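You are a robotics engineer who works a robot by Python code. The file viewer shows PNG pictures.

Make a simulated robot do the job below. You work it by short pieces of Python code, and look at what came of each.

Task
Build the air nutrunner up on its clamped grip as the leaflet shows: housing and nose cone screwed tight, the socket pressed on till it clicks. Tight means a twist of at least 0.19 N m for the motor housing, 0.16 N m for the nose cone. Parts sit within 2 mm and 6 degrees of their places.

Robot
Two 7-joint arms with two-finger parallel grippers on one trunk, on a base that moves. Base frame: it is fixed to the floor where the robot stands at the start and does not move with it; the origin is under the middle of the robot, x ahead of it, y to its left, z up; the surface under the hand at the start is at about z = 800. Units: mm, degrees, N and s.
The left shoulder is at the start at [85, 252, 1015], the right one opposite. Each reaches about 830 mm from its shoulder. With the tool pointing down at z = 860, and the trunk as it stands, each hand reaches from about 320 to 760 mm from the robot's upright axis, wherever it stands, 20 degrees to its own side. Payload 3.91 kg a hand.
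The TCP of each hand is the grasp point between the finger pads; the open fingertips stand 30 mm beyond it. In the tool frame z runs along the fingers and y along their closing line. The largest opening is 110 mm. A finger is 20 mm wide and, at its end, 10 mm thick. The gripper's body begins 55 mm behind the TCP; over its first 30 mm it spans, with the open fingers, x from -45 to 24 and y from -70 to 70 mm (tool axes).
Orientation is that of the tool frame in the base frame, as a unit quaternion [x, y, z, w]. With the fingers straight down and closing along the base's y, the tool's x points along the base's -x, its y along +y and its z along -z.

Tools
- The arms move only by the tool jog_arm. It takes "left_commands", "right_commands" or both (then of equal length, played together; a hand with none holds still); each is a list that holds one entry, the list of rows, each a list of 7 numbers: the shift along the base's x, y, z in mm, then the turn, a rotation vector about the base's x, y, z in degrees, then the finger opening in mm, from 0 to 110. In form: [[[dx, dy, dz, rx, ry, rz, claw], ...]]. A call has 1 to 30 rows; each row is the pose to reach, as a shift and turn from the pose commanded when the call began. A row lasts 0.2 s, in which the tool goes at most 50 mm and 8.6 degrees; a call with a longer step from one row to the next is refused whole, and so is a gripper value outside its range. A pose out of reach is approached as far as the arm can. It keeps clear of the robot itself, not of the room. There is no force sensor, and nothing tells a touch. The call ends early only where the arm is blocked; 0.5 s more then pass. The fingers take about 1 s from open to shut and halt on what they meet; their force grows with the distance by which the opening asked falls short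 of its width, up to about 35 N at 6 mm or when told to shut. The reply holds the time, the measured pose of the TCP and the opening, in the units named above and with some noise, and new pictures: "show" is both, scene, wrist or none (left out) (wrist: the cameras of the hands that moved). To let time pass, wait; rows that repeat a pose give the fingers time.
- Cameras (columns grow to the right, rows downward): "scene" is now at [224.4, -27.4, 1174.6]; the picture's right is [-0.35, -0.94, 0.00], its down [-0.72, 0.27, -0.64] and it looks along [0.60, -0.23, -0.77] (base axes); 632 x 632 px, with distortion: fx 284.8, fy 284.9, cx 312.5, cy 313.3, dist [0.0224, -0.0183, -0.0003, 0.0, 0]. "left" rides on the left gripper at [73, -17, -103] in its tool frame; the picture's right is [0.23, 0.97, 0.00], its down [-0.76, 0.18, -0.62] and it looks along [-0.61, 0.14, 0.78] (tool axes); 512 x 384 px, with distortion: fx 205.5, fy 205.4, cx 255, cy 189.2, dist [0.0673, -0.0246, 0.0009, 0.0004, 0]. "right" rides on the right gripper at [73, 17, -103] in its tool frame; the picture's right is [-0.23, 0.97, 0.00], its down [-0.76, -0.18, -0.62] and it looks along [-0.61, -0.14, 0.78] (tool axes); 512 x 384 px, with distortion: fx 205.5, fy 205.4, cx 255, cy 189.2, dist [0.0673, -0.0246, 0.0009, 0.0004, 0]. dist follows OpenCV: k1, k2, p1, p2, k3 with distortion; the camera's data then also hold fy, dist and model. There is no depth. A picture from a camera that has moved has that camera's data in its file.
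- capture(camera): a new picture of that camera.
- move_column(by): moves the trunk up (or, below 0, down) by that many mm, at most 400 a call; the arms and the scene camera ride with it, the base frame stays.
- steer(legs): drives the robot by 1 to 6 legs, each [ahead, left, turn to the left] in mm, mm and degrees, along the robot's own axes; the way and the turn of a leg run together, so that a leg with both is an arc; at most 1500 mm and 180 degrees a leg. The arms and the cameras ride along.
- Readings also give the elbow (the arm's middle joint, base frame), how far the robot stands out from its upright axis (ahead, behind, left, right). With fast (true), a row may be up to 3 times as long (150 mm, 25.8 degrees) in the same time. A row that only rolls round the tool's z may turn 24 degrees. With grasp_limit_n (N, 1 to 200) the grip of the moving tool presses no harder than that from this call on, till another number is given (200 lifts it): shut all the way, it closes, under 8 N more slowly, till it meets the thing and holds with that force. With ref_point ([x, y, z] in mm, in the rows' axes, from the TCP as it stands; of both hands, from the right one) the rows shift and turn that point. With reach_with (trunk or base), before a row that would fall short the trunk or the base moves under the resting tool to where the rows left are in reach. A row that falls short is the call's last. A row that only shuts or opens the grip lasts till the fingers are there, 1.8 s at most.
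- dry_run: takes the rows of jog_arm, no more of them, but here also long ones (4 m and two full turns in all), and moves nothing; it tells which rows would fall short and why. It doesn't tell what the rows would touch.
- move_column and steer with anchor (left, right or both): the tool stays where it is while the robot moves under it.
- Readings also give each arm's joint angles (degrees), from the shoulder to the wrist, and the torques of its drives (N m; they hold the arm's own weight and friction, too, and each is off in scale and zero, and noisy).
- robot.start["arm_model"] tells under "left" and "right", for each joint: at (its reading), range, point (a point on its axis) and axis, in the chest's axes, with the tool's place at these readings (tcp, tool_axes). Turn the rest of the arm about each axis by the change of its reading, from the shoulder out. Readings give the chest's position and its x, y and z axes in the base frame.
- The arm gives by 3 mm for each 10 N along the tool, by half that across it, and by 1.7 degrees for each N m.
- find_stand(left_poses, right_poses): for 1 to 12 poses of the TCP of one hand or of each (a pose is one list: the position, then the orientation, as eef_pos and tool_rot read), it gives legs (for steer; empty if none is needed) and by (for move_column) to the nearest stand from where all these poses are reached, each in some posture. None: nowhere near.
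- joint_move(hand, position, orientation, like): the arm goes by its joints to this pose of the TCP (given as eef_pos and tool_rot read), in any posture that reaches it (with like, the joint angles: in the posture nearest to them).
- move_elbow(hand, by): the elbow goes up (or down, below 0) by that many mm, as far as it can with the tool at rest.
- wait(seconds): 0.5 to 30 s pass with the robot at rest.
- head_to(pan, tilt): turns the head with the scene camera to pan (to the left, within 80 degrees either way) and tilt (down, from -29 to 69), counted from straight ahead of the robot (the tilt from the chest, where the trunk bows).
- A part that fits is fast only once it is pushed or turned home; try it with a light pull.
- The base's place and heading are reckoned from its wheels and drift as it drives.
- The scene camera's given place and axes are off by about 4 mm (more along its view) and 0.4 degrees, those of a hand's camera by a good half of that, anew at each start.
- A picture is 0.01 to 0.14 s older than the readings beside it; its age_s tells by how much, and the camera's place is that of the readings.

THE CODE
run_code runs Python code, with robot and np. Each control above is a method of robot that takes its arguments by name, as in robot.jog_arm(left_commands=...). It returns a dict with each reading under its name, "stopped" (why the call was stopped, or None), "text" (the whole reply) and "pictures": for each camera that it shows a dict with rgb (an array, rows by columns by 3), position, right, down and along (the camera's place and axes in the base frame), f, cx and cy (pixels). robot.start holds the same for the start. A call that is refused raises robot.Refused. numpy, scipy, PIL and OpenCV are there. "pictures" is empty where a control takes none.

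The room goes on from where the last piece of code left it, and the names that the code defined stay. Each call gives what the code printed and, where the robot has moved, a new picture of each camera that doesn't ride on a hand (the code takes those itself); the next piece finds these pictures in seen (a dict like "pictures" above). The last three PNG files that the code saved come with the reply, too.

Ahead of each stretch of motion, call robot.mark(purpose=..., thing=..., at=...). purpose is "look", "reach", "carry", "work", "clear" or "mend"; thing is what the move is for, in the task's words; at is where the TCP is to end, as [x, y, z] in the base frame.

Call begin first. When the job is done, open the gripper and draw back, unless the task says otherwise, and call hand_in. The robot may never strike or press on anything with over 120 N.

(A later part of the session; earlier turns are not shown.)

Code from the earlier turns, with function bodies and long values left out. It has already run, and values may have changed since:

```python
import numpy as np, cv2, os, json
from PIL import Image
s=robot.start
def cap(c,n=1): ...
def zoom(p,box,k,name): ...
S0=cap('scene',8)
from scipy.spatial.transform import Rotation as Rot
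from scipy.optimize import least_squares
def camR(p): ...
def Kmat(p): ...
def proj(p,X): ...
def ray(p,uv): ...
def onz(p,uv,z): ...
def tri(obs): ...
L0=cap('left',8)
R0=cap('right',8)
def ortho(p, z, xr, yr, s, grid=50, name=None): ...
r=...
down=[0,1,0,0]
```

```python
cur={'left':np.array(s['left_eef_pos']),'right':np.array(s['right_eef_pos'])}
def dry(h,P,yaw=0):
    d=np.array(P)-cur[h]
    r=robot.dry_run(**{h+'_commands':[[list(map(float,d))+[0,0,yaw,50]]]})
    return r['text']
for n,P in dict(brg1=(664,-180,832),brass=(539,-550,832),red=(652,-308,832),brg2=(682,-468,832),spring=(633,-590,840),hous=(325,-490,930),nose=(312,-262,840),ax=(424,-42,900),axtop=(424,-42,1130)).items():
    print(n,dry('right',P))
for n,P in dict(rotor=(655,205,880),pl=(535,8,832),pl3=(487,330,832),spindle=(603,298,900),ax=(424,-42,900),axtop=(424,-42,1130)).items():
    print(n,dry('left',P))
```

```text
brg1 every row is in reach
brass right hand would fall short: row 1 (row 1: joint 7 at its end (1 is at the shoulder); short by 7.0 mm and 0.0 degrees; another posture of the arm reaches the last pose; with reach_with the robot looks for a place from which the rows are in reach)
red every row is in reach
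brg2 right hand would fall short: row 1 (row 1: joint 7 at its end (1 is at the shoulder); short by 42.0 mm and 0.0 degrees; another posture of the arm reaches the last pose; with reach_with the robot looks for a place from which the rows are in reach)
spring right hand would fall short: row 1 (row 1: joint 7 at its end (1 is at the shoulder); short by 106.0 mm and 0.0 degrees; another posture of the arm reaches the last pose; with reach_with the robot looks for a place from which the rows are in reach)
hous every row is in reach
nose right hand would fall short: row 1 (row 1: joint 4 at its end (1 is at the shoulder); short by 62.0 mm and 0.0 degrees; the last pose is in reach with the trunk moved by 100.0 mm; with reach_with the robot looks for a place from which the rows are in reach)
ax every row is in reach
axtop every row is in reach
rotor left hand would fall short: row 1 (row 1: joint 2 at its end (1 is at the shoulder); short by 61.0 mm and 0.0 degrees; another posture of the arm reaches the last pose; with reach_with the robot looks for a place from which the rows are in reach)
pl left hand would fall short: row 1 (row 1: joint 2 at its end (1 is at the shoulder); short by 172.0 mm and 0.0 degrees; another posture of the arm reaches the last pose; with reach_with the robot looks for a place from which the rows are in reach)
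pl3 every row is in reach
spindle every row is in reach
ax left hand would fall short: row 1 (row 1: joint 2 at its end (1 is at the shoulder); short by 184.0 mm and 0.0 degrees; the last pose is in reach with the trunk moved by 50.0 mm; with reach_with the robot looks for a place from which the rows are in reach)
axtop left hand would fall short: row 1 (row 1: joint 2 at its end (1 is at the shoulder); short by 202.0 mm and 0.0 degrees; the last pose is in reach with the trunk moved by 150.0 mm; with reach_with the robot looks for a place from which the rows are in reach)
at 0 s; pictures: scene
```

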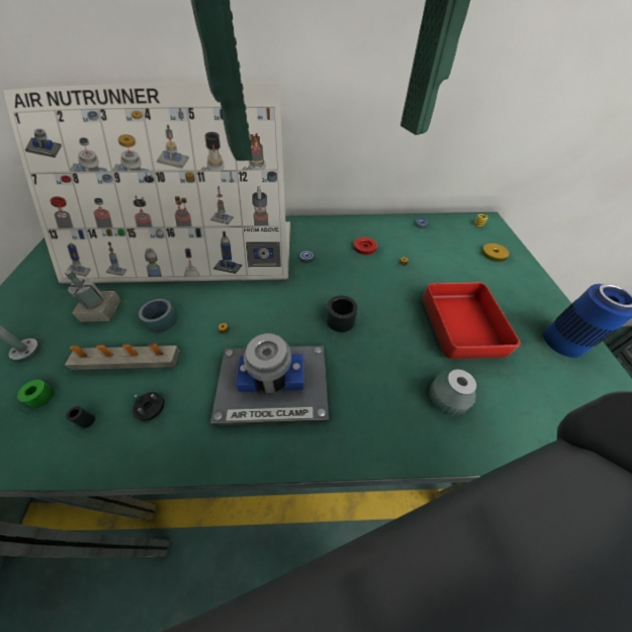

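```python
AM=s['arm_model']
chest={'p':np.array(s['chest position'],float),'R':np.array(s['chest axes'],float).T}
def fk(h,q,ch=None,allp=False):
    ch=ch or chest
    m=AM[h]; R=np.eye(3); t=np.zeros(3); pts=[];axs=[]
    for i in range(7):
        a=np.array(m['axis'][i]); a=a/np.linalg.norm(a); p=np.array(m['point'][i])
        pts.append(R@p+t); axs.append(R@a)
        Ri=Rot.from_rotvec(a*np.radians(q[i]-m['at'][i])).as_matrix()
        t=R@(p-Ri@p)+t; R=R@Ri
    P=R@np.array(m['tcp'])+t; T=R@np.array(m['tool_axes']).T
    P=ch['R']@P+ch['p']; T=ch['R']@T
    if allp: return P,T,np.array(pts)@ch['R'].T+ch['p'],np.array(axs)@ch['R'].T
    return P,T
for h in ['left','right']:
    P,T,pts,ax=fk(h,s[h+'_joint angles'],allp=True); print(P,T,pts,sep='\n')
R_DOWN=np.diag([-1.,1,-1])
def Ryaw(y): return Rot.from_euler('z',y,degrees=True).as_matrix()@R_DOWN
def ik(h,P,T,q0,ch=None,margin=3,w=0.02):
    rg=np.array(AM[h]['range']); lo=rg[:,0]+margin; hi=rg[:,1]-margin
    def f(q):
        p,t=fk(h,q,ch)
        return np.r_[p-P,Rot.from_matrix(t@T.T).as_rotvec()*200,w*(q-q0)]
    r=least_squares(f,np.clip(q0,lo+.1,hi-.1),bounds=(lo,hi),max_nfev=60)
    return r.x,np.linalg.norm(r.fun[:6])
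rng=np.random.default_rng(0)
def allik(h,P,T,n=25,ch=None):
    rg=np.array(AM[h]['range']); out=[]
    for i in range(n):
        q,e=ik(h,np.array(P,float),T,rng.uniform(rg[:,0],rg[:,1]),ch,w=0.002)
        if e<0.5:
            mg=np.min(np.minimum(q-rg[:,0],rg[:,1]-q))
            out.append((mg,q,fk(h,q,ch,True)[2][3]))
    return sorted(out,key=lambda a:-a[0])
for h in ['left','right']:
    for o in allik(h,(424,-42,900),Ryaw(0),30): print(h,'%.0f'%o[0],o[1].round(),o[2].round())
```

```text
[ 471.37  356.6  1123.3 ]
[[-1.  0. -0.]
 [ 0.  1. -0.]
 [ 0. -0. -1.]]
[[  83.9   182.   1015.55]
 [  83.9   252.   1015.55]
 [ 110.87  324.18 1079.09]
 [ 199.45  478.1  1232.7 ]
 [ 291.59  454.25 1271.42]
 [ 471.53  356.65 1313.32]
 [ 471.49  356.63 1258.31]]
[ 415.45 -115.27 1133.89]
[[-1. -0.  0.]
 [-0.  1. -0.]
 [-0. -0. -1.]]
[[  83.9  -182.   1015.55]
 [  83.9  -252.   1015.55]
 [ 160.74 -297.65 1060.02]
 [ 346.9  -378.64 1178.23]
 [ 384.91 -301.76 1234.89]
 [ 415.29 -115.2  1323.85]
 [ 415.29 -115.22 1268.9 ]]
left 28 [140.   8. -93. 101. -75.  87. -88.] [ 407.  266. 1101.]
left 28 [139.   8. -92. 101. -76.  87. -88.] [ 408.  266. 1097.]
left 17 [129.   7. -81. 101.  96. -98.  94.] [ 417.  263. 1043.]
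left 14 [127.   7. -79. 101. -86. 101. -86.] [ 418.  261. 1031.]
left 10 [123.   6. -75. 101. -89. 105. -85.] [ 418.  256. 1010.]
left 10 [122.   6. -75. 101. -90. 105. -85.] [ 418.  256. 1009.]
left 3 [ 167.   -1. -121.  101.  133.  -60.   77.] [ 341.  222. 1227.]
left 3 [ 116.    4.  -69.  101.   85. -112.   94.] [416. 245. 977.]
left 3 [ 116.    4.  -69.  101.   85. -112.   94.] [416. 245. 977.]
left 3 [ 116.    4.  -69.  101.   85. -112.   94.] [416. 245. 977.]
right 27 [139.  22. -92. 112. -77.  88. -90.] [ 394. -349. 1093.]
right 24 [136.  22. -89. 112. 102. -91.  91.] [ 397. -349. 1078.]
right 24 [136.  22. -89. 112. 102. -91.  91.] [ 398. -349. 1077.]
right 23 [135.  22. -88. 112. 101. -92.  91.] [ 398. -349. 1073.]
right 21 [ 149.   21. -103.  112.  -70.   79.  -93.] [ 380. -343. 1141.]
right 20 [132.  22. -84. 112.  99. -95.  91.] [ 401. -348. 1058.]
right 18 [ 152.   20. -105.  112.  -68.   76.  -94.] [ 375. -340. 1153.]
right 18 [130.  22. -82. 112.  98. -97.  92.] [ 403. -347. 1048.]
right 18 [130.  22. -82. 112. -82.  97. -88.] [ 403. -347. 1048.]
right 15 [ 127.   21.  -79.  112.   96. -100.   92.] [ 404. -345. 1034.]
right 12 [ 158.   18. -112.  112.  117.  -70.   83.] [ 362. -330. 1183.]
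right 3 [ 116.   18.  -67.  112.   89. -112.   93.] [ 407. -328.  975.]
at 0 s; pictures: none, as the robot has not moved
```

```python
zoom(S0,(200,70,330,300),6,'z1.png')
zoom(R0,(240,155,380,230),10,'z2.png')
zoom(L0,(0,80,130,260),7,'z3.png')
```

```text
at 0 s; pictures: z1.png, z2.png, z3.png
```

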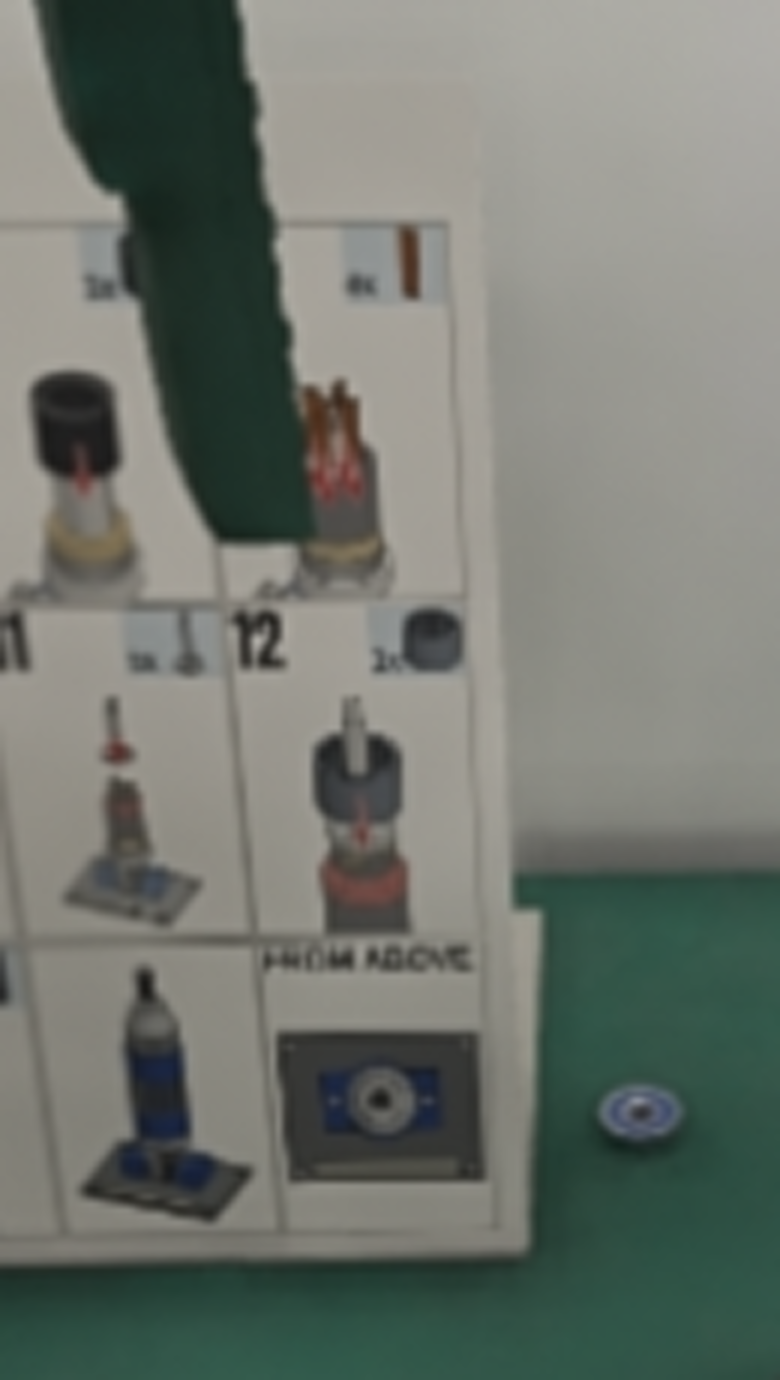

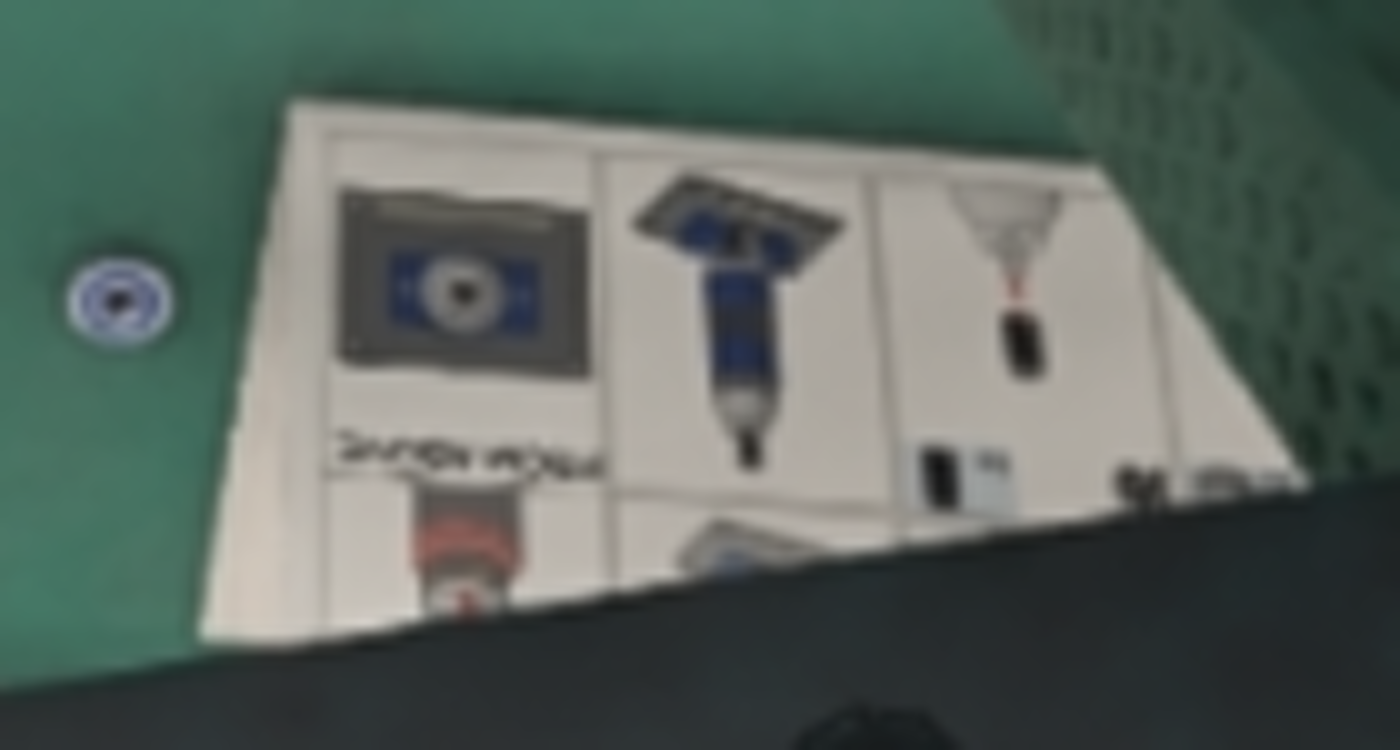

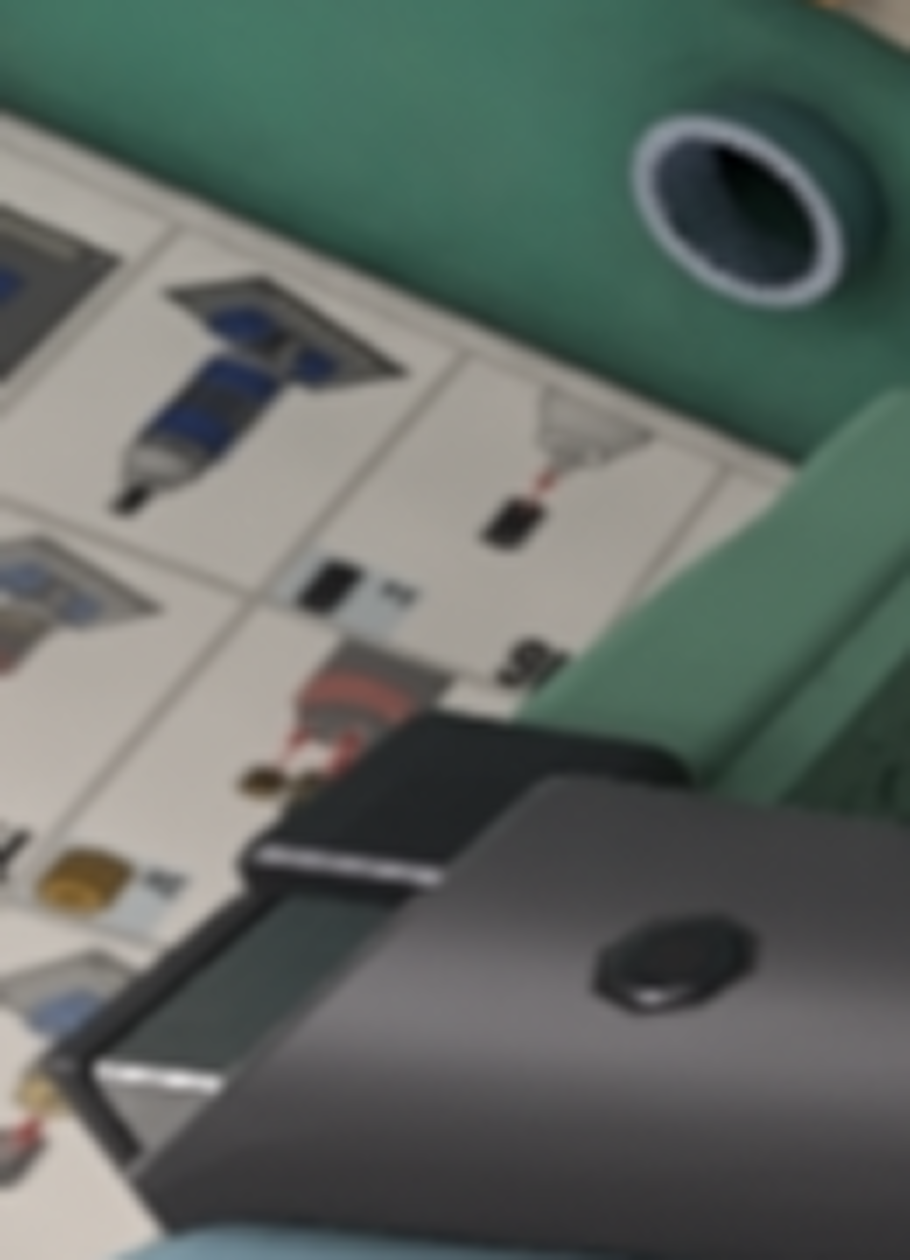

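```python
def zp(box,k,u,v): return np.array([box[0]+(u+.5)/k-.5,box[1]+(v+.5)/k-.5])
bs=(200,70);br=(240,155);bl=(0,80)
A=tri([(S0,zp(bs,6,15,940)),(R0,zp(br,10,895,520)),(L0,zp(bl,7,257,600))])
B=tri([(S0,zp(bs,6,62,1235)),(R0,zp(br,10,868,175)),(L0,zp(bl,7,465,355))])
C=tri([(S0,zp(bs,6,283,1230)),(R0,zp(br,10,598,153)),(L0,zp(bl,7,180,225))])
print(A,B,C,sep='\n')
# fit the sheet as a planar rectangle grid in the scene picture
pts={(0,0):zp(bs,6,497,1225),(1,0):zp(bs,6,283,1230),(2,0):zp(bs,6,62,1235),(0,1):zp(bs,6,480,936),(1,1):zp(bs,6,253,938),(0,2):zp(bs,6,463,600),(1,2):zp(bs,6,223,603),(0,3):zp(bs,6,447,222),
 (6,3):zp((0,80),5,70,160),(6,2):zp((0,80),5,160,468),(3,3):zp((0,80),5,718,143),(3,0):zp((0,80),5,868,985)}
def lf(x):
    a,l=np.radians(x[2]),np.radians(x[3])
    u=np.array([-np.sin(a),np.cos(a),0]); v=np.array([np.cos(a)*np.sin(l),np.sin(a)*np.sin(l),np.cos(l)])
    return np.array([x[0],x[1],812]),u,v
def res(x):
    o,u,v=lf(x); return np.concatenate([proj(S0,o+u*i*x[4]+v*j*x[5])-p for (i,j),p in pts.items()])
r=least_squares(res,[620,-110,-19,25,68,80]);print(r.x,np.abs(r.fun).max())
o,u,v=lf(r.x);n=np.cross(u,v)
def onplane(p,uv,o,n):
    d=ray(p,uv)[0];return p['position']+d*((o-p['position'])@n)/(d@n)
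for q in [(480,78),(515,900),(528,1250)]: print(onplane(S0,zp(bs,6,*q),o,n))
print(onplane(S0,zp((0,80),5,20,50),o,n))
LEAF=(o,u,v)
print('bearing along u',(np.array([664,-180,807])-o)@u)
```

```text
(array([695.77,  -4.78, 891.02]), [array([ 2.15, -0.76]), array([ 1.4 , -0.66]), array([0.58, 0.34])])
(array([654.46,   8.84, 816.96]), [array([ 1.49, -0.87]), array([ 0.96, -0.37]), array([ 0.62, -0.1 ])])
(array([632.76, -54.  , 816.75]), [array([ 1.13, -0.58]), array([ 0.71, -0.52]), array([0.4 , 0.32])])
[ 614.83 -114.56  -19.17   30.05   66.9    87.2 ] 0.8454086783370034
[ 749.44 -172.27 1064.48]
[ 657.24 -139.88  895.59]
[ 608.45 -122.1   805.86]
[ 888.36  224.76 1065.94]
bearing along u -45.66217462386681
at 0 s; pictures: none, as the robot has not moved
```

```python
def Rtool(yaw,tilt=0):
    # tilt>0 : the top of the hand leans toward the tool's +x (camera) side
    return Ryaw(yaw)@Rot.from_euler('y',-tilt,degrees=True).as_matrix()
T1=Rtool(71,8);print(T1)
q0=np.array(s['right_joint angles'])
for P in [(660,-186,835),(650,-200,900),(600,-220,980),(540,-230,1020)]:
    q,e=ik('right',np.array(P,float),T1,np.array([140,22,-90,70,105,-90,-10.]));print(P,q.round(),e)
    if P[2]>=900:
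        for t in np.linspace(0,1,9):
            p,T,pts,_=fk('right',q0+(q-q0)*t,allp=True);print('   ',p.round(),T[:,2],pts[5].round(),pts[3].round())
```

```text
[[-0.32 -0.95  0.05]
 [-0.94  0.33  0.13]
 [-0.14  0.   -0.99]]
(660, -186, 835) [128.  27. -95.  66.  99. -81. -33.] 0.0038795494073901506
(650, -200, 900) [134.  30. -93.  69. 101. -88. -32.] 0.0034454626841187337
    [ 415. -115. 1134.] [ 0. -0. -1.] [ 415. -115. 1324.] [ 347. -379. 1178.]
    [ 395.  -33. 1147.] [-0.3   0.47 -0.83] [ 453. -123. 1304.] [ 354. -380. 1165.]
    [ 411.   25. 1210.] [-0.41  0.83 -0.38] [ 488. -133. 1281.] [ 361. -382. 1151.]
    [ 488.   42. 1274.] [-0.18  0.98  0.1 ] [ 521. -144. 1255.] [ 366. -384. 1136.]
    [ 607.   13. 1288.] [0.29 0.9  0.33] [ 552. -157. 1226.] [ 371. -385. 1122.]
    [ 719.  -47. 1225.] [0.73 0.66 0.16] [ 579. -172. 1194.] [ 376. -387. 1107.]
    [ 769. -113. 1104.] [ 0.87  0.4  -0.3 ] [ 604. -188. 1160.] [ 379. -389. 1092.]
    [ 738. -166.  978.] [ 0.6   0.21 -0.77] [ 624. -206. 1125.] [ 382. -391. 1077.]
    [ 650. -200.  900.] [ 0.05  0.13 -0.99] [ 641. -225. 1088.] [ 384. -393. 1062.]
(600, -220, 980) [141.  37. -90.  80. 105. -95. -27.] 0.00276334155618005
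    [ 415. -115. 1134.] [ 0. -0. -1.] [ 415. -115. 1324.] [ 347. -379. 1178.]
    [ 387.  -35. 1154.] [-0.29  0.49 -0.82] [ 442. -127. 1310.] [ 350. -385. 1168.]
    [ 394.   20. 1225.] [-0.39  0.84 -0.36] [ 469. -141. 1294.] [ 352. -392. 1158.]
    [ 461.   30. 1302.] [-0.17  0.98  0.13] [ 493. -155. 1277.] [ 354. -398. 1148.]
    [ 572.   -3. 1328.] [0.29 0.88 0.37] [ 517. -171. 1258.] [ 355. -405. 1137.]
    [ 678.  -64. 1275.] [0.73 0.65 0.2 ] [ 538. -188. 1237.] [ 356. -411. 1127.]
    [ 724. -130. 1164.] [ 0.87  0.4  -0.27] [ 558. -206. 1216.] [ 356. -417. 1117.]
    [ 691. -182. 1047.] [ 0.6   0.23 -0.76] [ 576. -225. 1192.] [ 356. -424. 1106.]
    [ 600. -220.  980.] [ 0.05  0.13 -0.99] [ 591. -245. 1168.] [ 355. -430. 1096.]
(540, -230, 1020) [ 146.   44.  -87.   92.  109. -100.  -19.] 0.004074632588854963
    [ 415. -115. 1134.] [ 0. -0. -1.] [ 415. -115. 1324.] [ 347. -379. 1178.]
    [ 379.  -37. 1156.] [-0.29  0.49 -0.82] [ 434. -130. 1313.] [ 346. -390. 1170.]
    [ 374.   13. 1232.] [-0.4   0.84 -0.36] [ 451. -146. 1300.] [ 345. -401. 1161.]
    [ 430.   21. 1314.] [-0.2   0.97  0.14] [ 467. -163. 1287.] [ 343. -412. 1153.]
    [ 532.  -12. 1346.] [0.26 0.89 0.38] [ 483. -180. 1273.] [ 341. -422. 1144.]
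    [ 630.  -70. 1300.] [0.7  0.68 0.22] [ 497. -198. 1258.] [ 338. -433. 1136.]
    [ 672. -131. 1193.] [ 0.85  0.45 -0.26] [ 510. -217. 1242.] [ 334. -443. 1127.]
    [ 634. -184. 1082.] [ 0.59  0.27 -0.76] [ 521. -236. 1226.] [ 330. -453. 1118.]
    [ 540. -230. 1020.] [ 0.05  0.13 -0.99] [ 531. -255. 1208.] [ 325. -463. 1110.]
at 0 s; pictures: none, as the robot has not moved
```

```python
LOG=[]; PIC=[]
cmd={h:dict(P=np.array(s[h+'_eef_pos'],float),R=R_DOWN.copy(),g=110.) for h in ['left','right']}
last=s
def upd(r):
    global last
    last=r
    if 'chest position' in r:
        chest['p']=np.array(r['chest position'],float); chest['R']=np.array(r['chest axes'],float).T
    LOG.append(({k:v for k,v in r.items() if k not in('pictures',)},{h:dict(cmd[h]) for h in cmd}))
def meas(h,r=None):
    r=r or last
    return np.array(r[h+'_eef_pos'],float),Rot.from_quat(r[h+'_tool_rot']).as_matrix()
def rep(h):
    P,R=meas(h)
    print(h,'t',last['time'],'pos',P,'err',P-cmd[h]['P'],'rot err',Rot.from_matrix(R@cmd[h]['R'].T).as_rotvec(degrees=True),'open',last[h+'_opening'],'stopped',last['stopped'])
    print('   q',last[h+'_joint angles'],'tau',last[h+'_joint torques'],'chest',last.get('chest position'),last.get('robot x, y, heading'))
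def shot(c,n=4,tag=''):
    p=cap(c,n); p['cam']=c; p['tag']=tag; p['id']=len(PIC); p['time']=last['time']
    if c!='scene':
        p['eef']=meas(c); p['cmd']=dict(cmd[c]); p['open']=last[c+'_opening']
    PIC.append(p); return p
for p,c in[(S0,'scene'),(L0,'left'),(R0,'right')]:
    p['cam']=c;p['tag']='start';p['id']=len(PIC);p['time']=0
    if c!='scene': p['eef']=meas(c);p['cmd']=dict(cmd[c]);p['open']=110
    PIC.append(p)
def jmove(h,P,R,like):
    r=robot.joint_move(hand=h,position=[float(a) for a in P],orientation=[float(a) for a in Rot.from_matrix(R).as_quat()],like=[float(a) for a in like])
    cmd[h]['P']=np.array(P,float);cmd[h]['R']=R.copy();upd(r);rep(h);return r
def view(p,name,k=2): return zoom(p,(0,0,p['rgb'].shape[1],p['rgb'].shape[0]),k,name)
P=np.array([630,-215,950.])
q,e=ik('right',P,T1,np.array([140,32,-92,75,-76,92,150.]));print(q,e)
robot.mark(purpose='reach',thing='first bearing',at=[664,-180,833])
r=jmove('right',P,T1,q)
print(r['text'])
a=shot('right',4,'above brg1');b=shot('scene',6,'above brg1')
view(a,'z1.png');zoom(b,(0,80,300,290),5,'z2.png');
```

```text
[139.14  33.48 -92.4   72.63 -76.1   91.86 149.04] 0.00044005134216160174
right t 6.3 pos [ 629.3 -215.2  950.2] err [-0.7 -0.2  0.2] rot err [-0.    0.12 -0.17] open 110.0 stopped None
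   q [137.8, 33.7, -90.5, 73.1, -77.4, 92.7, 149.6] tau [19.76, -0.26, 7.18, -2.05, 0.0, 0.24, -0.07] chest [68.5, 0.8, 1028.6] [-3.2, 0.6, 0.3]
time: 6.3
left_eef_pos: [472.2, 357.3, 1121.8]
left_tool_rot: [0.0, 1.0, 0.0, -0.001]
left_opening: 110.1
left_joint angles: [11.8, 133.6, 44.3, 88.9, 130.1, -101.4, 28.5]
left_joint torques: [11.78, 6.57, 6.9, -3.98, 0.0, 0.17, 0.09]
left_elbow: [200.2, 478.3, 1231.6]
right_eef_pos: [629.3, -215.2, 950.2]
right_tool_rot: [-0.578, 0.813, 0.041, 0.056]
right_opening: 110.0
right_joint angles: [137.8, 33.7, -90.5, 73.1, -77.4, 92.7, 149.6]
right_joint torques: [19.76, -0.26, 7.18, -2.05, 0.0, 0.24, -0.07]
right_elbow: [371.1, -411.5, 1083.8]
trunk travel left (down, up): [-275.0, 239.0]
robot x, y, heading: [-3.2, 0.6, 0.3]
stands out: [699.0, 319.0, 558.0, 480.0]
chest position: [68.5, 0.8, 1028.6]
chest axes: [[0.8209, 0.0, -0.5711], [0.0, 1.0, 0.0001], [0.5711, -0.0001, 0.8209]]
head pan, tilt: [-20.6, 50.3]
at 6 s; pictures: scene, z1.png, z2.png
```

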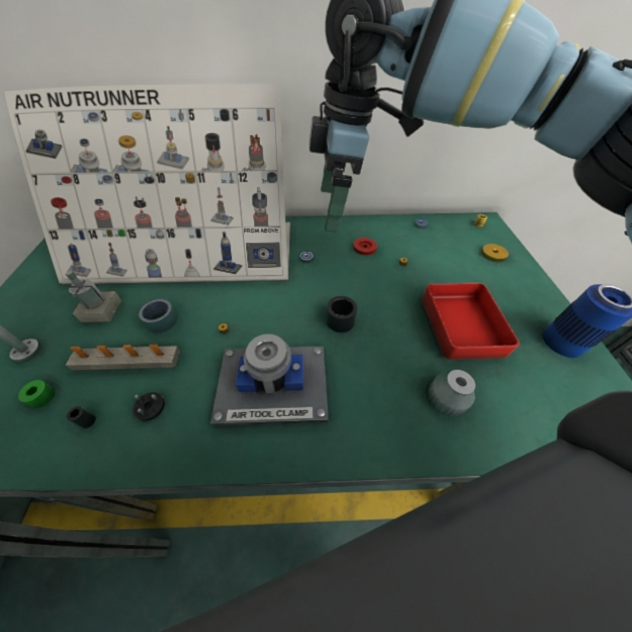

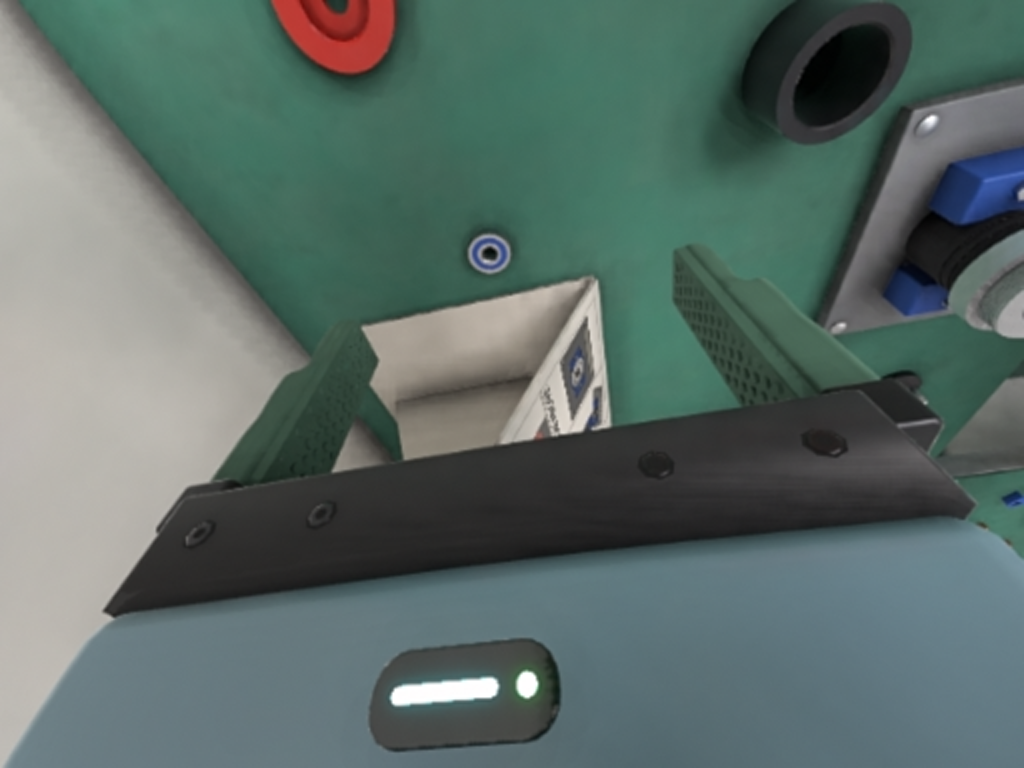

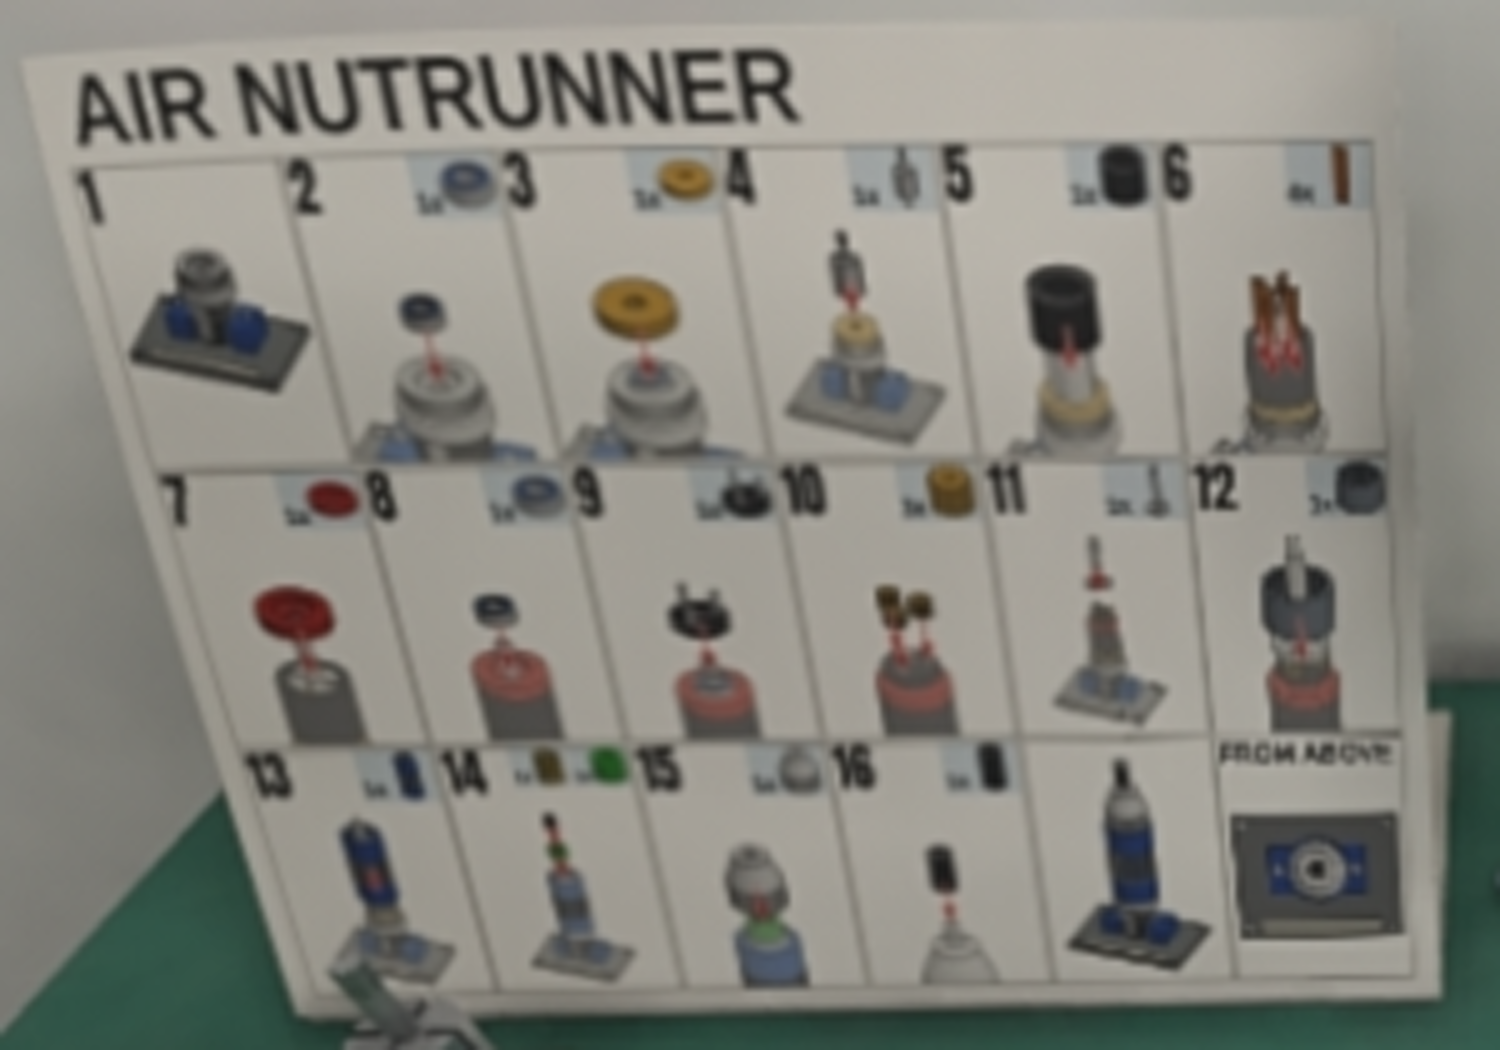

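```python
from scipy.ndimage import map_coordinates, gaussian_filter1d
def samp(p,uv,order=3):
    if 'spl' not in p:
        from scipy.ndimage import spline_filter
        p['spl']=[spline_filter(p['f32'][...,c].astype(float),3) for c in range(3)]
    return np.stack([map_coordinates(p['spl'][c],[uv[...,1],uv[...,0]],order=3,prefilter=False,mode='nearest') for c in range(3)],-1)
def circ(c,r,ang,R=np.eye(3)):
    a=np.radians(np.asarray(ang,float)); return np.asarray(c,float)+r*(np.outer(np.cos(a),R[:,0])+np.outer(np.sin(a),R[:,1]))
def edges(p,uv,nrm,w=2.5,col=None,minmag=4):
    t=np.arange(-w-1,w+1.001,0.1)
    S=samp(p,uv[:,None,:]+t[None,:,None]*nrm[:,None,:])
    G=gaussian_filter1d(S,4,axis=1,order=1)*10
    g=np.linalg.norm(G,axis=2)/1.732 if col is None else G@(np.array(col,float)/np.linalg.norm(col))/1.732
    gi=g[:,10:-10]; k=gi.argmax(1); ok=(k>0)&(k<gi.shape[1]-1)&(gi.max(1)>minmag)
    H,W=p['rgb'].shape[:2]; ok&=(uv[:,0]>3)&(uv[:,0]<W-4)&(uv[:,1]>3)&(uv[:,1]<H-4)
    i=np.arange(len(k));kk=k+10
    a,b,c=g[i,kk-1],g[i,kk],g[i,kk+1]; d=0.5*(a-c)/np.where(np.abs(a-2*b+c)<1e-9,-1,a-2*b+c)
    return uv+(t[kk]+0.1*np.clip(d,-1,1))[:,None]*nrm,ok
def cedges(p,c,r,arcs=((0,360),),w=2.5,col=None,R=np.eye(3),step=4,minmag=4):
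    ang=np.concatenate([np.arange(a,b,step) for a,b in arcs])
    uv=proj(p,circ(c,r,ang,R)); tg=proj(p,circ(c,r,ang+0.5,R))-proj(p,circ(c,r,ang-0.5,R))
    n=np.c_[tg[:,1],-tg[:,0]]; n/=np.linalg.norm(n,axis=1,keepdims=True)
    out=proj(p,circ(c,r+0.2,ang,R))-uv; n*=np.sign((n*out).sum(1))[:,None]
    e,ok=edges(p,uv,n,w,col,minmag); return e[ok]
def cres(p,d,c,r,nz=np.array([0,0,1.])):
    t=((np.asarray(c)-p['position'])@nz)/(d@nz); X=p['position']+d*t[:,None]
    return np.linalg.norm(X-c,axis=1)-r
def fitc(p,c,r,arcs=((0,360),),w=2.5,col=None,free='xyr',it=3,minmag=4,R=np.eye(3)):
    x=np.r_[np.array(c,float),r]; idx=['xyzr'.index(k) for k in free]
    for i in range(it):
        e=cedges(p,x[:3],x[3],arcs,w if i==0 else min(w,1.5),col,R,minmag=minmag); d=ray(p,e)
        def f(v):
            y=x.copy();y[idx]=v;return cres(p,d,y[:3],y[3],R[:,2])
        o=least_squares(f,x[idx],loss='soft_l1',f_scale=0.15); x[idx]=o.x
    return dict(c=x[:3].copy(),r=x[3],e=e,rms=np.sqrt(np.mean(o.fun**2)),med=np.median(np.abs(o.fun)),n=len(e),p=p)
def pf(f,n=''): print(n,'c',f['c'],'r %.2f rms %.2f med %.2f n %d'%(f['r'],f['rms'],f['med'],f['n']))
def crop(p,C,half,k=None,curves=(),pts=(),name=None,gam=1.0,size=900):
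    u=proj(p,C) if len(C)==3 else np.array(C,float)
    k=k or size/(2*half); n=int(2*half*k)
    g=(np.arange(n)-n/2)/k; U,V=np.meshgrid(u[0]+g,u[1]+g)
    o=cv2.remap(p['f32'].astype(np.float32),U.astype(np.float32),V.astype(np.float32),cv2.INTER_CUBIC)
    o=(255*np.clip(o/255,0,1)**gam).astype(np.uint8).copy()
    cols=[(255,0,0),(255,255,0),(0,255,255),(255,0,255),(0,255,0),(255,128,0)]
    for i,cv in enumerate(curves):
        q=(proj(p,cv)-u)*k+n/2
        cv2.polylines(o,[np.round(q*16).astype(np.int32)],False,cols[i%6],1,cv2.LINE_AA,4)
    for i,e in enumerate(pts):
        for q in (np.asarray(e).reshape(-1,2)-u)*k+n/2: cv2.circle(o,(int(round(q[0])),int(round(q[1]))),2,cols[(i+1)%6],-1)
    if name: Image.fromarray(o).save(name)
    crop.last=(u,k,n)
    return o
def top(p,C,half,k=None,circles=(),name=None,gam=1.0,size=700,grid=5):
    k=k or size/(2*half); n=int(2*half*k); g=(np.arange(n)-n/2)/k
    X,Y=np.meshgrid(C[0]-g,C[1]-g,indexing='ij')
    uv=proj(p,np.stack([X,Y,np.full_like(X,C[2])],-1)).astype(np.float32)
    o=cv2.remap(p['f32'].astype(np.float32),uv[...,0],uv[...,1],cv2.INTER_CUBIC)
    o=(255*np.clip(o/255,0,1)**gam).astype(np.uint8).copy()
    if grid:
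        for t in np.arange(-(half//grid)*grid,half,grid):
            a=int(round(n/2+t*k)); L=14 if t==0 else 6
            for b0,b1 in((0,L),(n-L,n)):
                cv2.line(o,(a,b0),(a,b1),(255,255,0),1);cv2.line(o,(b0,a),(b1,a),(255,255,0),1)
        cv2.drawMarker(o,(n//2,n//2),(255,0,0),cv2.MARKER_CROSS,10,1)
    for c,r in circles:
        cv2.circle(o,(int(16*(n/2-(c[1]-C[1])*k)),int(16*(n/2-(c[0]-C[0])*k))),int(16*r*k),(255,0,0),1,cv2.LINE_AA,4)
    if name: Image.fromarray(o).save(name)
    return o
def tile(ims,name,cols=2):
    h=max(i.shape[0] for i in ims);w=max(i.shape[1] for i in ims);rows=-(-len(ims)//cols)
    o=np.zeros((h*rows,w*cols,3),np.uint8)
    for n,i in enumerate(ims): o[n//cols*h:n//cols*h+i.shape[0],n%cols*w:n%cols*w+i.shape[1]]=i
    Image.fromarray(o).save(name)
FULL=np.arange(0,361,5)
a=PIC[3];b=PIC[4]
X=onz(a,(244.5,126.5),807);print(X)
for p in (a,R0,b,S0):
    f=fitc(p,X,11,w=3,col=(-1,-1,-1));pf(f,p['cam'])
tile([top(p,X,20,size=500) for p in (a,R0,b,S0)],'z1.png')
def mount(p):
    P,R=p['eef']; return R.T@(p['position']-P), camR(p)@R
for p in (R0,a,L0): print(*mount(p))
def fingers(P,R,g):
    out=[]
    for sg in(-1,1):
        y=sg*g/2
        out.append(P+np.array([[10,y,-20],[10,y,30],[-10,y,30],[-10,y,-20]])@R.T)
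        out.append(P+np.array([[10,y,30],[10,y+sg*10,30],[10,y+sg*10,10]])@R.T)
    return out
P,R=a['eef']
tile([crop(a,P+R@[0,sg*55,20],35,curves=fingers(P,R,110),size=700,gam=0.7) for sg in(-1,1)],'z2.png')
```

```text
[ 659.28 -181.1   807.  ]
right c [ 659.72 -180.96  807.  ] r 13.25 rms 0.09 med 0.05 n 90
right c [ 658.7  -180.62  807.  ] r 14.14 rms 0.27 med 0.22 n 90
scene c [ 655.03 -178.69  807.  ] r 10.99 rms 1.68 med 0.81 n 80
scene c [ 658.87 -177.58  807.  ] r 14.14 rms 0.32 med 0.16 n 90
[  73.07   17.15 -101.3 ] [[-0.23  0.97 -0.  ]
 [-0.76 -0.18 -0.62]
 [-0.61 -0.14  0.78]]
[  72.02   18.09 -102.53] [[-0.23  0.97  0.  ]
 [-0.76 -0.18 -0.62]
 [-0.61 -0.14  0.78]]
[  73.71  -19.5  -104.15] [[ 0.23  0.97  0.  ]
 [-0.76  0.18 -0.62]
 [-0.61  0.14  0.78]]
at 6 s; pictures: z1.png, z2.png
```

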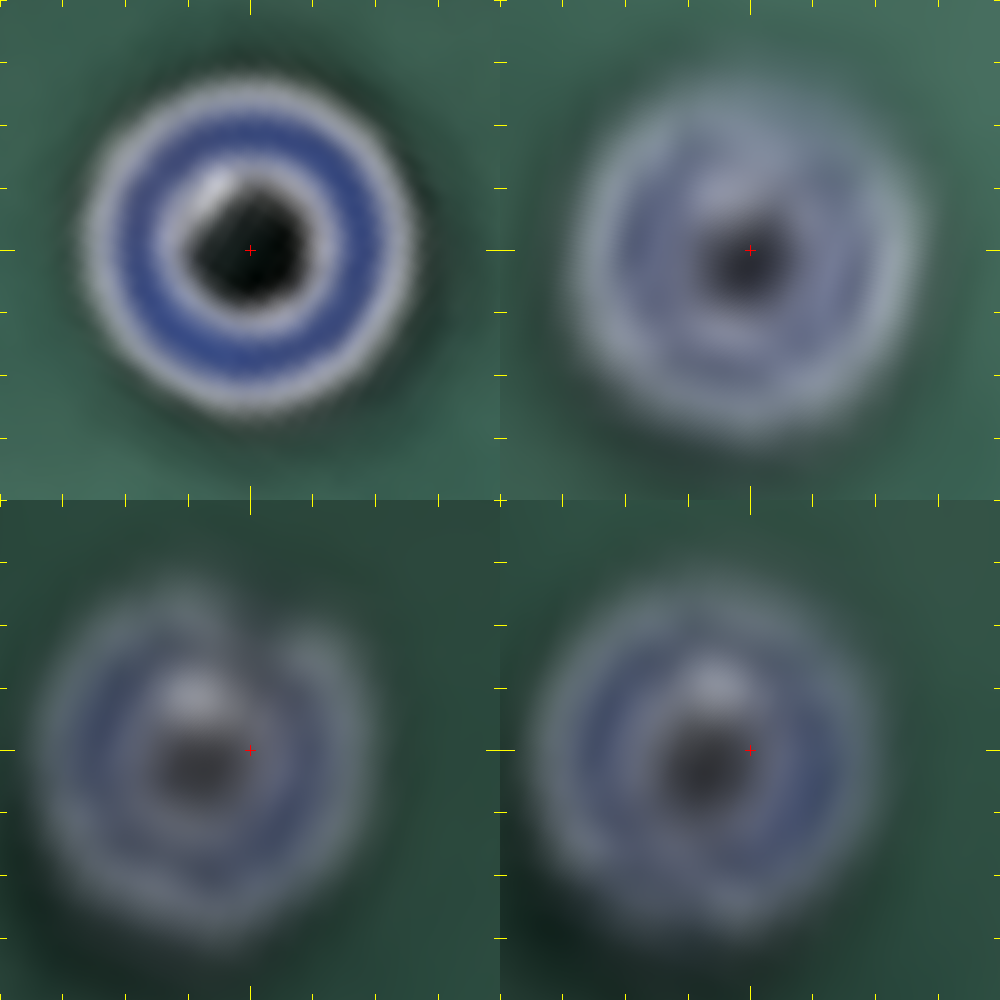

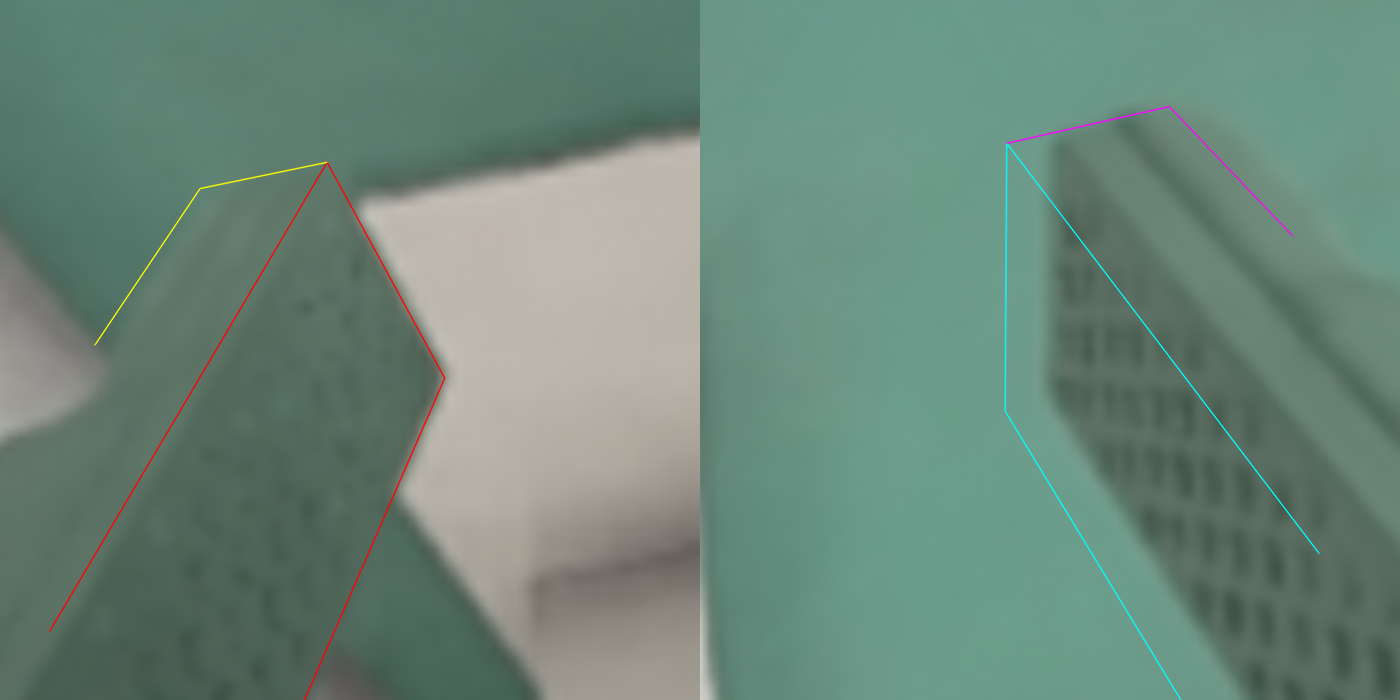

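```python
L1=shot('left',4,'still')
print(L1['position'],L0['position'],L1['along'].tolist(),L0['along'].tolist())
print(b['position'],S0['position'],b['along'].tolist(),S0['along'].tolist())
print(a['position'],a['right'].tolist(),a['down'].tolist(),a['along'].tolist())
def lk(p0,p1,box):
    x0,y0,x1,y1=box
    g0=p0['f32'].mean(2)[y0:y1,x0:x1].astype(np.float32);g1=p1['f32'].mean(2)[y0:y1,x0:x1].astype(np.float32)
    W=np.eye(2,3,dtype=np.float32);cc,W=cv2.findTransformECC(g0,g1,W,cv2.MOTION_TRANSLATION,(3,100,1e-6),None,1);return W[:,2]
print(lk(L0,L1,(70,30,240,115)),lk(L0,L1,(380,0,500,120)),lk(L0,L1,(200,300,360,383)))
print(lk(S0,b,(200,330,340,430)),proj(b,[424,-42,840])-proj(S0,[424,-42,840]))
print(lk(R0,a,(170,310,300,380)))
for h in ['left','right']:
    print(h,fk(h,last[h+'_joint angles'])[0],last[h+'_eef_pos'])
```

```text
[ 398.7  337.8 1226.1] [ 398.7  337.9 1226.1] [0.6071, 0.1416, -0.7819] [0.6072, 0.1416, -0.7819]
[ 224.   -27.5 1176.2] [ 224.4  -27.4 1174.6] [0.5981, -0.2253, -0.7691] [0.5982, -0.2253, -0.769]
[ 584.3 -290.1 1041.8] [-0.8458, 0.5325, 0.0329] [0.3881, 0.572, 0.7226] [0.3659, 0.6239, -0.6905]
[0.1  0.09] [0.03 0.1 ] [0. 0.]
[-0.04  0.21] [-0.01  0.36]
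[ 0.1  -0.01]
left [ 472.62  357.61 1123.61] [472.2, 357.3, 1121.8]
right [ 629.79 -214.1   949.7 ] [629.3, -215.2, 950.2]
at 6 s; pictures: none, as the robot has not moved
```

```python
o,u,v=LEAF
E=onz(a,[(182,163),(297,138)],804); print(E,(E-o)@u, 'bearing',(np.array([659.7,-181,808])-o)@u)
e2=onplane(a,(250,221),o,np.cross(u,v));print(e2,(e2-o)@u)
from scipy.spatial.transform import Slerp
def plan(h,wps,v=200,w=38,rad=40,gstart=0.0,tmin=0.4):
    """wps: list of (P,R,g); corners rounded; eased timing. returns list of (P,R,g) per 0.2 s row"""
    Ps=[cmd[h]['P']];Rs=[cmd[h]['R']];gs=[cmd[h]['g']]
    for wp in wps:
        Ps.append(np.array(wp[0],float));Rs.append(Rs[-1] if len(wp)<2 or wp[1] is None else wp[1]);gs.append(gs[-1] if len(wp)<3 or wp[2] is None else wp[2])
    Ps=np.array(Ps)
    dt=np.array([max(np.linalg.norm(Ps[i+1]-Ps[i])/v,np.degrees(Rot.from_matrix(Rs[i+1]@Rs[i].T).magnitude())/w,1e-3) for i in range(len(Ps)-1)])
    T=np.r_[0,np.cumsum(dt)];sl=Slerp(T,Rot.from_matrix(Rs))
    def pos(t):
        p=np.array([np.interp(t,T,Ps[:,k]) for k in range(3)])
        for i in range(1,len(T)-1):
            b=min(rad/v,dt[i-1]*0.5,dt[i]*0.5)
            if abs(t-T[i])<b:
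                s_=(t-T[i]+b)/(2*b);A=Ps[i]+(Ps[i-1]-Ps[i])*b/dt[i-1];B=Ps[i]+(Ps[i+1]-Ps[i])*b/dt[i]
                p=(1-s_)**2*A+2*s_*(1-s_)*Ps[i]+s_**2*B
        return p
    ta=min(0.45,T[-1]); n=max(int(np.ceil((T[-1]+ta)/0.2)),int(round(tmin/0.2))); tot=n*0.2
    tt=np.linspace(0,tot,n*20+1); ra=min(0.45,tot/2); vel=np.clip(np.minimum(tt,tot-tt)/ra,0,1); ss=np.r_[0,np.cumsum((vel[1:]+vel[:-1])/2)]; ss=ss/ss[-1]*T[-1]
    out=[]
    for t in np.clip(ss[20::20],0,T[-1]):
        i=min(np.searchsorted(T,t-1e-9),len(gs)-1)
        out.append((pos(t),sl(t).as_matrix(),gs[max(i,1)]))
    return out
def rows_of(h,path):
    return [[float(x) for x in np.r_[P-cmd[h]['P'],Rot.from_matrix(R@cmd[h]['R'].T).as_rotvec(degrees=True),g]] for P,R,g in path]
def play(paths,quiet=False,**kw):
    n=max(len(p) for p in paths.values())
    paths={h:list(p)+[p[-1]]*(n-len(p)) for h,p in paths.items()}
    i=0
    while i<n:
        j=min(n,i+30)
        for h,p in paths.items():
            for k in range(i,j):
                if Rot.from_matrix(p[k][1]@cmd[h]['R'].T).magnitude()>np.radians(176): j=min(j,k);break
        r=robot.jog_arm(**{h+'_commands':[rows_of(h,p[i:j])] for h,p in paths.items()},**kw)
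        for h,p in paths.items(): cmd[h]=dict(P=np.array(p[j-1][0],float),R=p[j-1][1].copy(),g=p[j-1][2])
        upd(r); i=j
        extra=[l for l in r['text'].split('\n') if not l.startswith(('time','left_','right_','trunk travel','robot x','stands out','chest ','head pan'))]
        if extra: print('NOTE',extra)
        if r['stopped']: print('STOPPED',r['stopped']);break
    if not quiet:
        for h in paths: rep(h)
    return r
def go(h,wps,v=200,w=38,rad=40,quiet=False,check=True,**kw):
    path=plan(h,wps,v,w,rad)
    if check and len(path)>6:
        sub=[path[int(k)] for k in np.linspace(0,len(path)-1,min(len(path),15))]
        if all(Rot.from_matrix(p[1]@cmd[h]['R'].T).magnitude()<np.radians(176) for p in path):
            t=robot.dry_run(**{h+'_commands':[rows_of(h,sub)]})['text']
            if 'every row is in reach' not in t: print('DRY',t); raise RuntimeError('dry run failed')
    return play({h:path},quiet,**kw)
def grip(h,g,**kw):
    return play({h:[(cmd[h]['P'],cmd[h]['R'],g)]},**kw)
B1=np.array([659.7,-181,807.5])
tip=B1+[0,0,-4]
Pg=tip-30*T1[:,2];print('grasp TCP',Pg)
Ph=Pg-26*T1[:,2]
for Pq in(Ph,Pg):
    print([round(float((Pq+T1@[-45,0,z]-o)@u),1) for z in(-55,-85)])
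print(np.array(rows_of('right',plan('right',[(Ph+[-2,-6,25],T1,44),(Ph,T1,44)],v=120))))
```

```text
[[ 768.53 -181.05  804.  ]
 [ 611.31 -127.41  804.  ]] [-12.33 -13.29] bearing -48.018719055601494
[ 672.47 -151.98  927.32] -16.4129959621965
grasp TCP [ 658.34 -184.95  833.21]
[-18.9, -23.1]
[-15.3, -19.5]
[[  1.59   1.3   -4.17  -0.     0.    -0.    44.  ]
 [  6.36   5.21 -16.69  -0.     0.    -0.    44.  ]
 [ 13.41  11.   -35.2   -0.     0.    -0.    44.  ]
 [ 20.56  16.86 -53.98  -0.     0.    -0.    44.  ]
 [ 25.55  22.27 -73.06  -0.     0.    -0.    44.  ]
 [ 26.8   25.55 -86.54  -0.     0.    -0.    44.  ]
 [ 27.16  26.63 -91.04  -0.     0.    -0.    44.  ]]
at 6 s; pictures: none, as the robot has not moved
```

```python
P,R=meas('right')
def box(P,R,x,y,z):
    c=[]
    for yy in y: c.append(P+np.array([[x[0],yy,z[0]],[x[1],yy,z[0]],[x[1],yy,z[1]],[x[0],yy,z[1]],[x[0],yy,z[0]]])@R.T)
    return c
cv=box(P,R,(-45,24),(0,),(-55,-85))+box(P,R,(-45,24),(0,),(-85,-135))+[P+np.array([[0,0,30],[0,0,-220]])@R.T]+fingers(P,R,110)
tile([crop(b,P+R@[0,0,-80],115,size=1000,gam=0.6),crop(b,P+R@[0,0,-80],115,curves=cv,size=1000,gam=0.6)],'z1.png')
```

```text
at 6 s; pictures: z1.png
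```

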